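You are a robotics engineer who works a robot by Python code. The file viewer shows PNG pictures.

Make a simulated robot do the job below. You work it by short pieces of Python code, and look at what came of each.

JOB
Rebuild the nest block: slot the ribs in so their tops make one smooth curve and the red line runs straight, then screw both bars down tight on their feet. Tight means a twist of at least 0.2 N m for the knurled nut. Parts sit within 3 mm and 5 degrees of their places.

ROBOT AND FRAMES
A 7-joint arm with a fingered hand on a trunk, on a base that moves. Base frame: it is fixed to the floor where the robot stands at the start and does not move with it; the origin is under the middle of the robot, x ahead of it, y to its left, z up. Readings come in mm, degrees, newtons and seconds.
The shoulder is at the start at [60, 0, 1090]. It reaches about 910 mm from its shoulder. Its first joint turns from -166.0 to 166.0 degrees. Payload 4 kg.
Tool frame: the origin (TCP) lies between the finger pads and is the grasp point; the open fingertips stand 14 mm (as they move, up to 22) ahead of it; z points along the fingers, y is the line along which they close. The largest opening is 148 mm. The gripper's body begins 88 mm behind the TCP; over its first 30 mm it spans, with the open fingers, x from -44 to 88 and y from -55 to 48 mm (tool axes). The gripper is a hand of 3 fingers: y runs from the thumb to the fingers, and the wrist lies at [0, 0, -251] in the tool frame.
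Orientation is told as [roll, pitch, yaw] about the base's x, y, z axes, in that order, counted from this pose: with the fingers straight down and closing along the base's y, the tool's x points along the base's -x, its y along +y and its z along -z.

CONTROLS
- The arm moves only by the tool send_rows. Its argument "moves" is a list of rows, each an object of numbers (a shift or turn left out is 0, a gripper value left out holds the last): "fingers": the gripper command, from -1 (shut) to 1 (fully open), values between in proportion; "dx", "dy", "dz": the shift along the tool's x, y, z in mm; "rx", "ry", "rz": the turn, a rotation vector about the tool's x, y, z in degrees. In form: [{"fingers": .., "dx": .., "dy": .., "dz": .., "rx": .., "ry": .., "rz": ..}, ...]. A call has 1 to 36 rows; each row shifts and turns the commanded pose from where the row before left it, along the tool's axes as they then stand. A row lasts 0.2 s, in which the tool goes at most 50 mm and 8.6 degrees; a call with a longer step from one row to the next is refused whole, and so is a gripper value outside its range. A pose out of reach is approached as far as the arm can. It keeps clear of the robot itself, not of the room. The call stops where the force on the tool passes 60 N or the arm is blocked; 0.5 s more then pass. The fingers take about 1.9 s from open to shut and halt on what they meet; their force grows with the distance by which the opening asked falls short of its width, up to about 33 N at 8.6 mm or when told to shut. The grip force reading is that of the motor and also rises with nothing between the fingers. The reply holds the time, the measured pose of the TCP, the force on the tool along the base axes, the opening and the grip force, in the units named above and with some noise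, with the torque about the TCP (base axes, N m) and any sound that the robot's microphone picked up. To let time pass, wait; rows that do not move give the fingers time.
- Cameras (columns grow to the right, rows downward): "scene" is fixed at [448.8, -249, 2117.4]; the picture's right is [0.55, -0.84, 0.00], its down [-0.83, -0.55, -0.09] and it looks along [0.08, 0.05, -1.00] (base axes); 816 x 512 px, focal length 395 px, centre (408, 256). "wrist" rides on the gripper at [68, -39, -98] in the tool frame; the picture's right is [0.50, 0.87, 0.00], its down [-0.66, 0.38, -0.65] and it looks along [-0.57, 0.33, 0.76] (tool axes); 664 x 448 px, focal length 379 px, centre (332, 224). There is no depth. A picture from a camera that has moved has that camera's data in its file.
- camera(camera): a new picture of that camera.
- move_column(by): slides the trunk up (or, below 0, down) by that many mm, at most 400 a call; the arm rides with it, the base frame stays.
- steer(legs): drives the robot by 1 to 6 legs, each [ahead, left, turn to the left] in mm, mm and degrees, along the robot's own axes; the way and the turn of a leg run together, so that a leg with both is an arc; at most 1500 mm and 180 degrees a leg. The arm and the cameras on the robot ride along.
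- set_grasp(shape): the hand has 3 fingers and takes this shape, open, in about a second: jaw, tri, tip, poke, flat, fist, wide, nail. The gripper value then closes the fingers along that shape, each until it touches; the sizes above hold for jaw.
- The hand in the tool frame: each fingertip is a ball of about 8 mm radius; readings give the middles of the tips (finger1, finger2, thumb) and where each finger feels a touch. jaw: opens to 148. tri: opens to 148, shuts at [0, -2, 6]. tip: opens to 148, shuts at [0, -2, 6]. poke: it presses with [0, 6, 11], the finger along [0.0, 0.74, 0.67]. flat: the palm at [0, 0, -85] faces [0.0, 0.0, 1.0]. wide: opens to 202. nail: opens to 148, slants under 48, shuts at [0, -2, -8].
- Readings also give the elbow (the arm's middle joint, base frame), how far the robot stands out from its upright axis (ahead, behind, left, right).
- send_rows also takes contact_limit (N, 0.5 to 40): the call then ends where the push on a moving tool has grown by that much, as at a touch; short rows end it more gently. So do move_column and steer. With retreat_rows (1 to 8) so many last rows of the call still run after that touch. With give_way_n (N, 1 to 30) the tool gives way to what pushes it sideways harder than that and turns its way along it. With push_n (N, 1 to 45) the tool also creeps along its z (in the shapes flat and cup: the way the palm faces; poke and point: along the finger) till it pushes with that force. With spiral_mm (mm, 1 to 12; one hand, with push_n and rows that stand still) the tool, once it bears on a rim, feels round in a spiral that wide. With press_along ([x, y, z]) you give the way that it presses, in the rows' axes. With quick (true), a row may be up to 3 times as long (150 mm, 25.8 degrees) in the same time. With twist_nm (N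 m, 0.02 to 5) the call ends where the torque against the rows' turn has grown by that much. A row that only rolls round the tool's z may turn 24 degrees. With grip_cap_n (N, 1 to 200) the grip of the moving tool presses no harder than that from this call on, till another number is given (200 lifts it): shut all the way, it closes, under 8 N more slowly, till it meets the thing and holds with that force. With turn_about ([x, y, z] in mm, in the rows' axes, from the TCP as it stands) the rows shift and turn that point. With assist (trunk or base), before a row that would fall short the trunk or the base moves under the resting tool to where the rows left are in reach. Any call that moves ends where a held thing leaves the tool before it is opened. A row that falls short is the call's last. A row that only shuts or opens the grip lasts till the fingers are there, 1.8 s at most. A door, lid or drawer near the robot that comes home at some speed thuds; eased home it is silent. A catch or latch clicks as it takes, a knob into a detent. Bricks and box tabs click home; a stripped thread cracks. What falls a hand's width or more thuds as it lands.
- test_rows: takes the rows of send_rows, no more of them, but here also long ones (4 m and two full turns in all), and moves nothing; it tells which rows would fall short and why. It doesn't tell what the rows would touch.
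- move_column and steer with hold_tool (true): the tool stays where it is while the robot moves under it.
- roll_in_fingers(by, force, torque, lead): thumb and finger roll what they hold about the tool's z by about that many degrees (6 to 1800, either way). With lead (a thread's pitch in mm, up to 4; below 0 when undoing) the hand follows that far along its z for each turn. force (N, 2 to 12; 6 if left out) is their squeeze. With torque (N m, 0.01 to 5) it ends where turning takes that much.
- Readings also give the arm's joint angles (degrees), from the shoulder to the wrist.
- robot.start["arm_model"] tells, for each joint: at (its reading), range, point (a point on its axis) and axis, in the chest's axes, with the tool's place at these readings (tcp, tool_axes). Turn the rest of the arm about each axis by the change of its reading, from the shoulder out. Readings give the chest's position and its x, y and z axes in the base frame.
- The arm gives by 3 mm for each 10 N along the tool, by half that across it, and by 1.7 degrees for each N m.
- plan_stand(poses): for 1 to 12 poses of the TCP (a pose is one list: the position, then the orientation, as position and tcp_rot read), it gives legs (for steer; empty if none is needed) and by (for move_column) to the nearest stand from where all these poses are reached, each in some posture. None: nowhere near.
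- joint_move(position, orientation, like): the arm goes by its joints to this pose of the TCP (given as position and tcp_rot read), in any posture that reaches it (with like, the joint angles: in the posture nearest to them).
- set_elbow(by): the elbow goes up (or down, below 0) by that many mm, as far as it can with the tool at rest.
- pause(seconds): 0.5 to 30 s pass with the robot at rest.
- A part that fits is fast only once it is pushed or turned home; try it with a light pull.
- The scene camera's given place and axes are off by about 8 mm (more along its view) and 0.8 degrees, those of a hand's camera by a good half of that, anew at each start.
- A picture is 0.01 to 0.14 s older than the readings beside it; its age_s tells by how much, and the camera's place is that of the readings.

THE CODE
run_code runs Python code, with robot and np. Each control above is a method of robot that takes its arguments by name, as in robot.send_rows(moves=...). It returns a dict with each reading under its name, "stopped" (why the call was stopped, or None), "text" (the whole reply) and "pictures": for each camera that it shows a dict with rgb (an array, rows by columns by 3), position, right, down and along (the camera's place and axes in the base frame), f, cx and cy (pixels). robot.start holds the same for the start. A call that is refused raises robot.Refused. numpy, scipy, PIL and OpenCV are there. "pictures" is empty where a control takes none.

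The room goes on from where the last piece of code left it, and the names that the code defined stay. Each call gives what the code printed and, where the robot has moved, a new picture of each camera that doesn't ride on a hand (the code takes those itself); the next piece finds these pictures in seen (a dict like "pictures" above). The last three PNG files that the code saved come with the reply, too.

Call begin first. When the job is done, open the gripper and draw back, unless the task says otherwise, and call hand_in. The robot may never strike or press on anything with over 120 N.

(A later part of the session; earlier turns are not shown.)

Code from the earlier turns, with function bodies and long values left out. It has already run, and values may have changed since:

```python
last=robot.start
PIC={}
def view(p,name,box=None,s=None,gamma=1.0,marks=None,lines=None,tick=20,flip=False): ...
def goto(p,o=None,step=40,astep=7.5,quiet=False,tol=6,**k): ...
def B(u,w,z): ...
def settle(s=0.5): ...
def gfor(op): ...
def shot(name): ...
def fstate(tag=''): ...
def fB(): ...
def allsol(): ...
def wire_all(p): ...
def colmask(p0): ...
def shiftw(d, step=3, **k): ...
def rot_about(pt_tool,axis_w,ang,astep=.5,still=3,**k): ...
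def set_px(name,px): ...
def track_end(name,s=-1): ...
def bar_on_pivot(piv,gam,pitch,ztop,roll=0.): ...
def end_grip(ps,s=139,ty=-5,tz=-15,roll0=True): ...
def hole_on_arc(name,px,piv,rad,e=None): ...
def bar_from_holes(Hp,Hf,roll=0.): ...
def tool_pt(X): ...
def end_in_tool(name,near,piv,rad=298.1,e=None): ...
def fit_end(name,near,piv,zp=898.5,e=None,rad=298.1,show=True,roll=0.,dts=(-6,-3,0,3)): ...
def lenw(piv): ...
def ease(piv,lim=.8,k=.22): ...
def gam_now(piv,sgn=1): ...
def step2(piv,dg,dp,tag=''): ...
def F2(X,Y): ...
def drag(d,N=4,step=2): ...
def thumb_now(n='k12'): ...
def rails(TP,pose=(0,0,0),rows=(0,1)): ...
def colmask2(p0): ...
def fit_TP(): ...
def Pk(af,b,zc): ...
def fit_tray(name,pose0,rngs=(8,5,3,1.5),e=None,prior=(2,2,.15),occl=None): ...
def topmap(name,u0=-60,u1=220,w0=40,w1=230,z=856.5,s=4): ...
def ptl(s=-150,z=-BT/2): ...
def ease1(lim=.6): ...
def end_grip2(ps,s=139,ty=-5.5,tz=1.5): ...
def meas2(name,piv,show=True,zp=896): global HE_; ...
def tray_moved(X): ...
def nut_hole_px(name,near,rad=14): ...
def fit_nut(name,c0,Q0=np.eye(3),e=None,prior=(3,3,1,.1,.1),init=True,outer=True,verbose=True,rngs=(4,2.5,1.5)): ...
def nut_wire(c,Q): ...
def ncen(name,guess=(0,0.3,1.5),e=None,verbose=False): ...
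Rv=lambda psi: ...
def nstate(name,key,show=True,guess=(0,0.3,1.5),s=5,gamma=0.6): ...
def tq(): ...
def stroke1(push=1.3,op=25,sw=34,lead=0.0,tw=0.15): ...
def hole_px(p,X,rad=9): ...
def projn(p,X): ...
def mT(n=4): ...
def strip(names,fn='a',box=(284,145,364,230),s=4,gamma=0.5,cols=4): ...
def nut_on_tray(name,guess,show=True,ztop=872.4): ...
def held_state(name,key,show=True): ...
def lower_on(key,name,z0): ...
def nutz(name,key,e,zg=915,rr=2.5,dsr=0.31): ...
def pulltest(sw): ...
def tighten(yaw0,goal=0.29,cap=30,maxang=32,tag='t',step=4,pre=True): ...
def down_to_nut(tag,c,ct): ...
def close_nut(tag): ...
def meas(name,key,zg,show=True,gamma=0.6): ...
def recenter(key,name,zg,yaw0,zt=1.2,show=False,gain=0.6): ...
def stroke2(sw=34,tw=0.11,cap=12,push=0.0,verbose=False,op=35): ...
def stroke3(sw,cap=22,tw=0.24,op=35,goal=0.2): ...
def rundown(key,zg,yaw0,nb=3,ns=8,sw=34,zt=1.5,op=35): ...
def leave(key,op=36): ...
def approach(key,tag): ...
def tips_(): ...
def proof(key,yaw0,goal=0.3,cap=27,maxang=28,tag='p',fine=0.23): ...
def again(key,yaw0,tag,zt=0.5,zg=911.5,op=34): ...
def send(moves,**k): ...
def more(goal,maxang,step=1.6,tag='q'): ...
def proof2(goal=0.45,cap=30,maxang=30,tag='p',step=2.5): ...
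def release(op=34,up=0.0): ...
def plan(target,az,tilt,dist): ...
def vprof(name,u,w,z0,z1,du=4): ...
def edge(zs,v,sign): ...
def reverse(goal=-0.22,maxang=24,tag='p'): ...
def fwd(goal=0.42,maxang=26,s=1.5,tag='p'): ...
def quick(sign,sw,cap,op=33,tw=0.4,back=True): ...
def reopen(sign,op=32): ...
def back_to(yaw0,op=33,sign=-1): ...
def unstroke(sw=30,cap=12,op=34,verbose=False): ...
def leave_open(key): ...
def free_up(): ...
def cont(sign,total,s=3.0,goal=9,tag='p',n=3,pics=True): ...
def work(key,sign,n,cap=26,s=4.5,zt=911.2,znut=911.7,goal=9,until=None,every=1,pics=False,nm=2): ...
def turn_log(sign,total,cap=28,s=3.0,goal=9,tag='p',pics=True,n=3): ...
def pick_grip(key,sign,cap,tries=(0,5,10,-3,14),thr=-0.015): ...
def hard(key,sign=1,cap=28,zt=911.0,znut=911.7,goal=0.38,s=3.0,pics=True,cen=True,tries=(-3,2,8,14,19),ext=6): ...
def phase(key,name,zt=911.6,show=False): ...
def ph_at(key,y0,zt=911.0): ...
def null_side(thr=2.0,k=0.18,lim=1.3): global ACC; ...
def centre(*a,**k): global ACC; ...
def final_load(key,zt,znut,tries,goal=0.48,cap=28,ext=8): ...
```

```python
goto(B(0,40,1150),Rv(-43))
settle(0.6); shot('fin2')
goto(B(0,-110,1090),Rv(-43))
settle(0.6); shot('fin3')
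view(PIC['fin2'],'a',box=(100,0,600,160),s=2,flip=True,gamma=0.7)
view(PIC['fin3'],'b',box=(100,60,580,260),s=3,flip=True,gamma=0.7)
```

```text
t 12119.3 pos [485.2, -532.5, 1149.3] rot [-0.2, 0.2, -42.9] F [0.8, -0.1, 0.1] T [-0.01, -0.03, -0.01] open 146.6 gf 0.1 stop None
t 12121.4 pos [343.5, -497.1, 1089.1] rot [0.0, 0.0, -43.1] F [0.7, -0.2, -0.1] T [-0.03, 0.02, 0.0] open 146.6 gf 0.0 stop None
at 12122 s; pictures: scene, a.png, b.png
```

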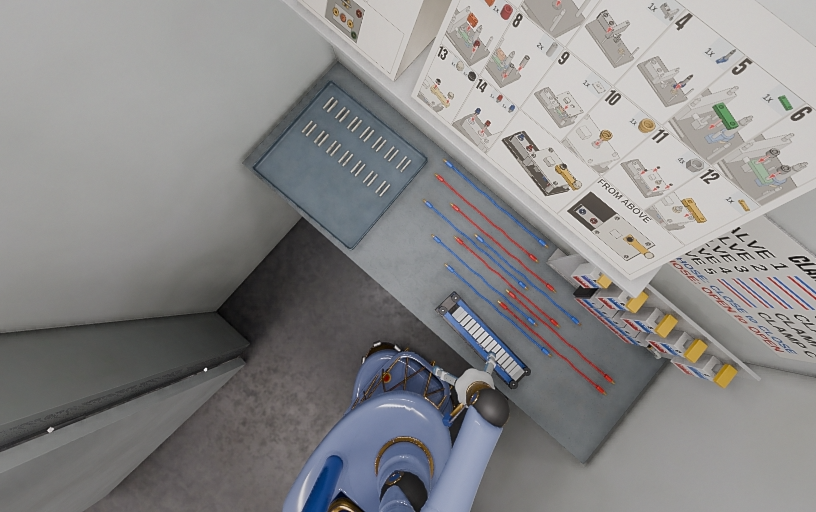

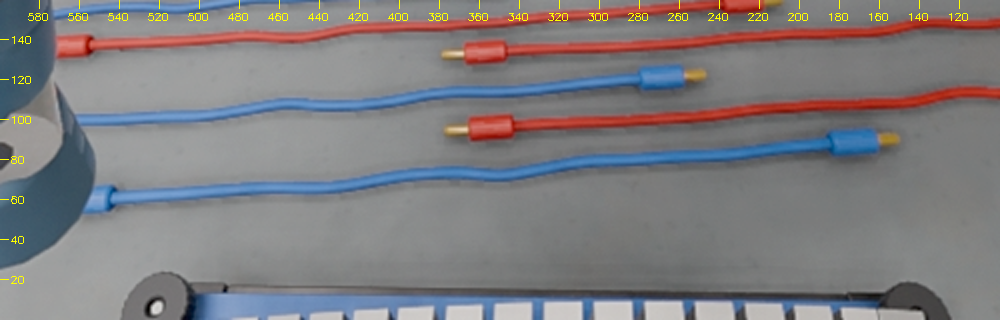

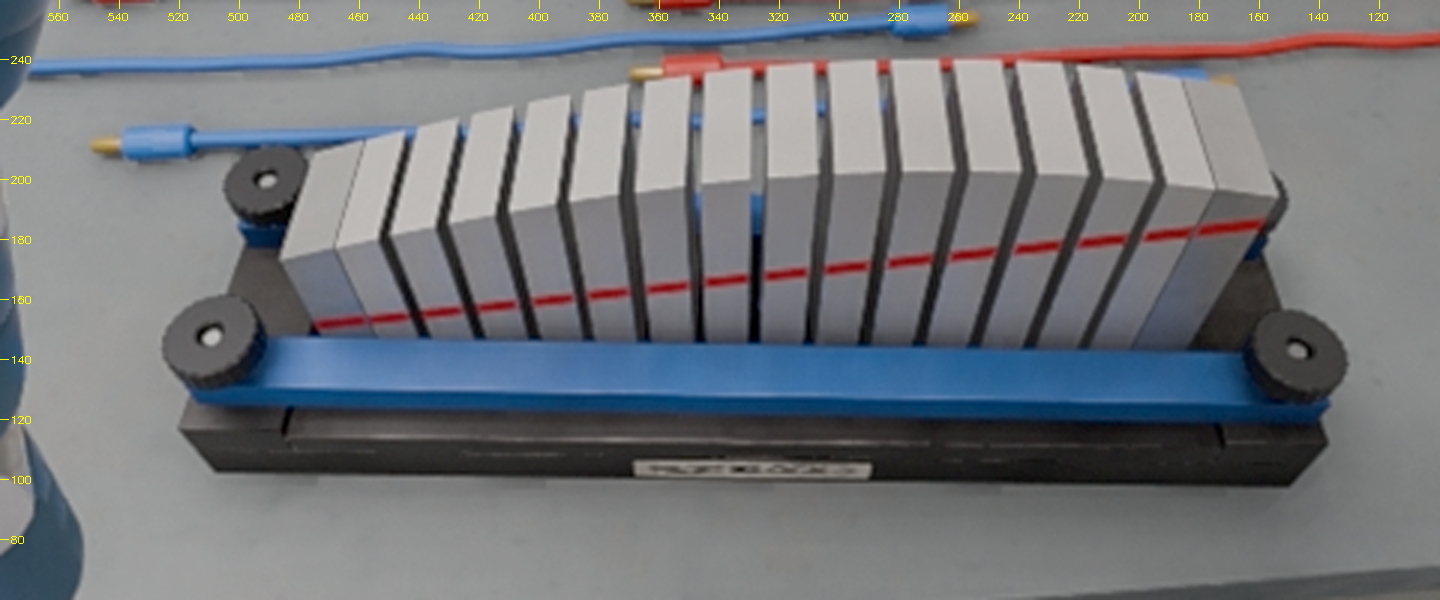

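```python
goto(B(0,-110,1180),Rv(-43))
settle(1.0); print(last['text'])
```

```text
t 12123.1 pos [338.3, -497.6, 1182.2] rot [0.5, -0.2, -42.7] F [0.3, 0.3, -0.1] T [0.04, 0.03, -0.01] open 146.6 gf 0.1 stop None
t: 12124.1
position: [338.1, -497.3, 1182.3]
tcp_rot: [0.4, -0.1, -42.7]
force: [0.0, 0.5, 0.6]
mean force: [0.3, 0.15, 0.08]
torque: [0.01, 0.01, 0.01]
opening: 146.6
gripper_force: 0.0
shape: tip
fingertips: [[71.4, 41.0, 6.4], [-71.1, 41.0, 6.6], [0.0, -81.5, 5.9]]
joint angles: [24.4, -11.9, 27.6, 115.1, 6.0, 75.3, -53.6]
elbow: [17.3, -467.5, 1480.1]
trunk travel left (down, up): [-577.0, 13.0]
robot x, y, heading: [-17.2, -493.3, -7.4]
stands out: [448.0, 321.0, 309.0, 310.0]
chest position: [-19.8, -493.5, 1141.2]
chest axes: [[0.9918, -0.1282, 0.0], [0.1282, 0.9918, -0.0001], [0.0, 0.0001, 1.0]]
at 12124 s; pictures: scene
```

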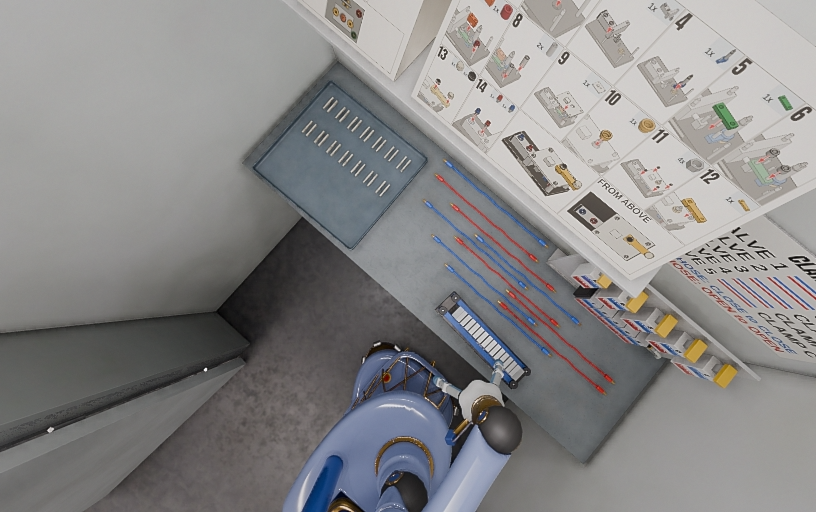

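Request:
hand_in()

```text
Handed in.
```

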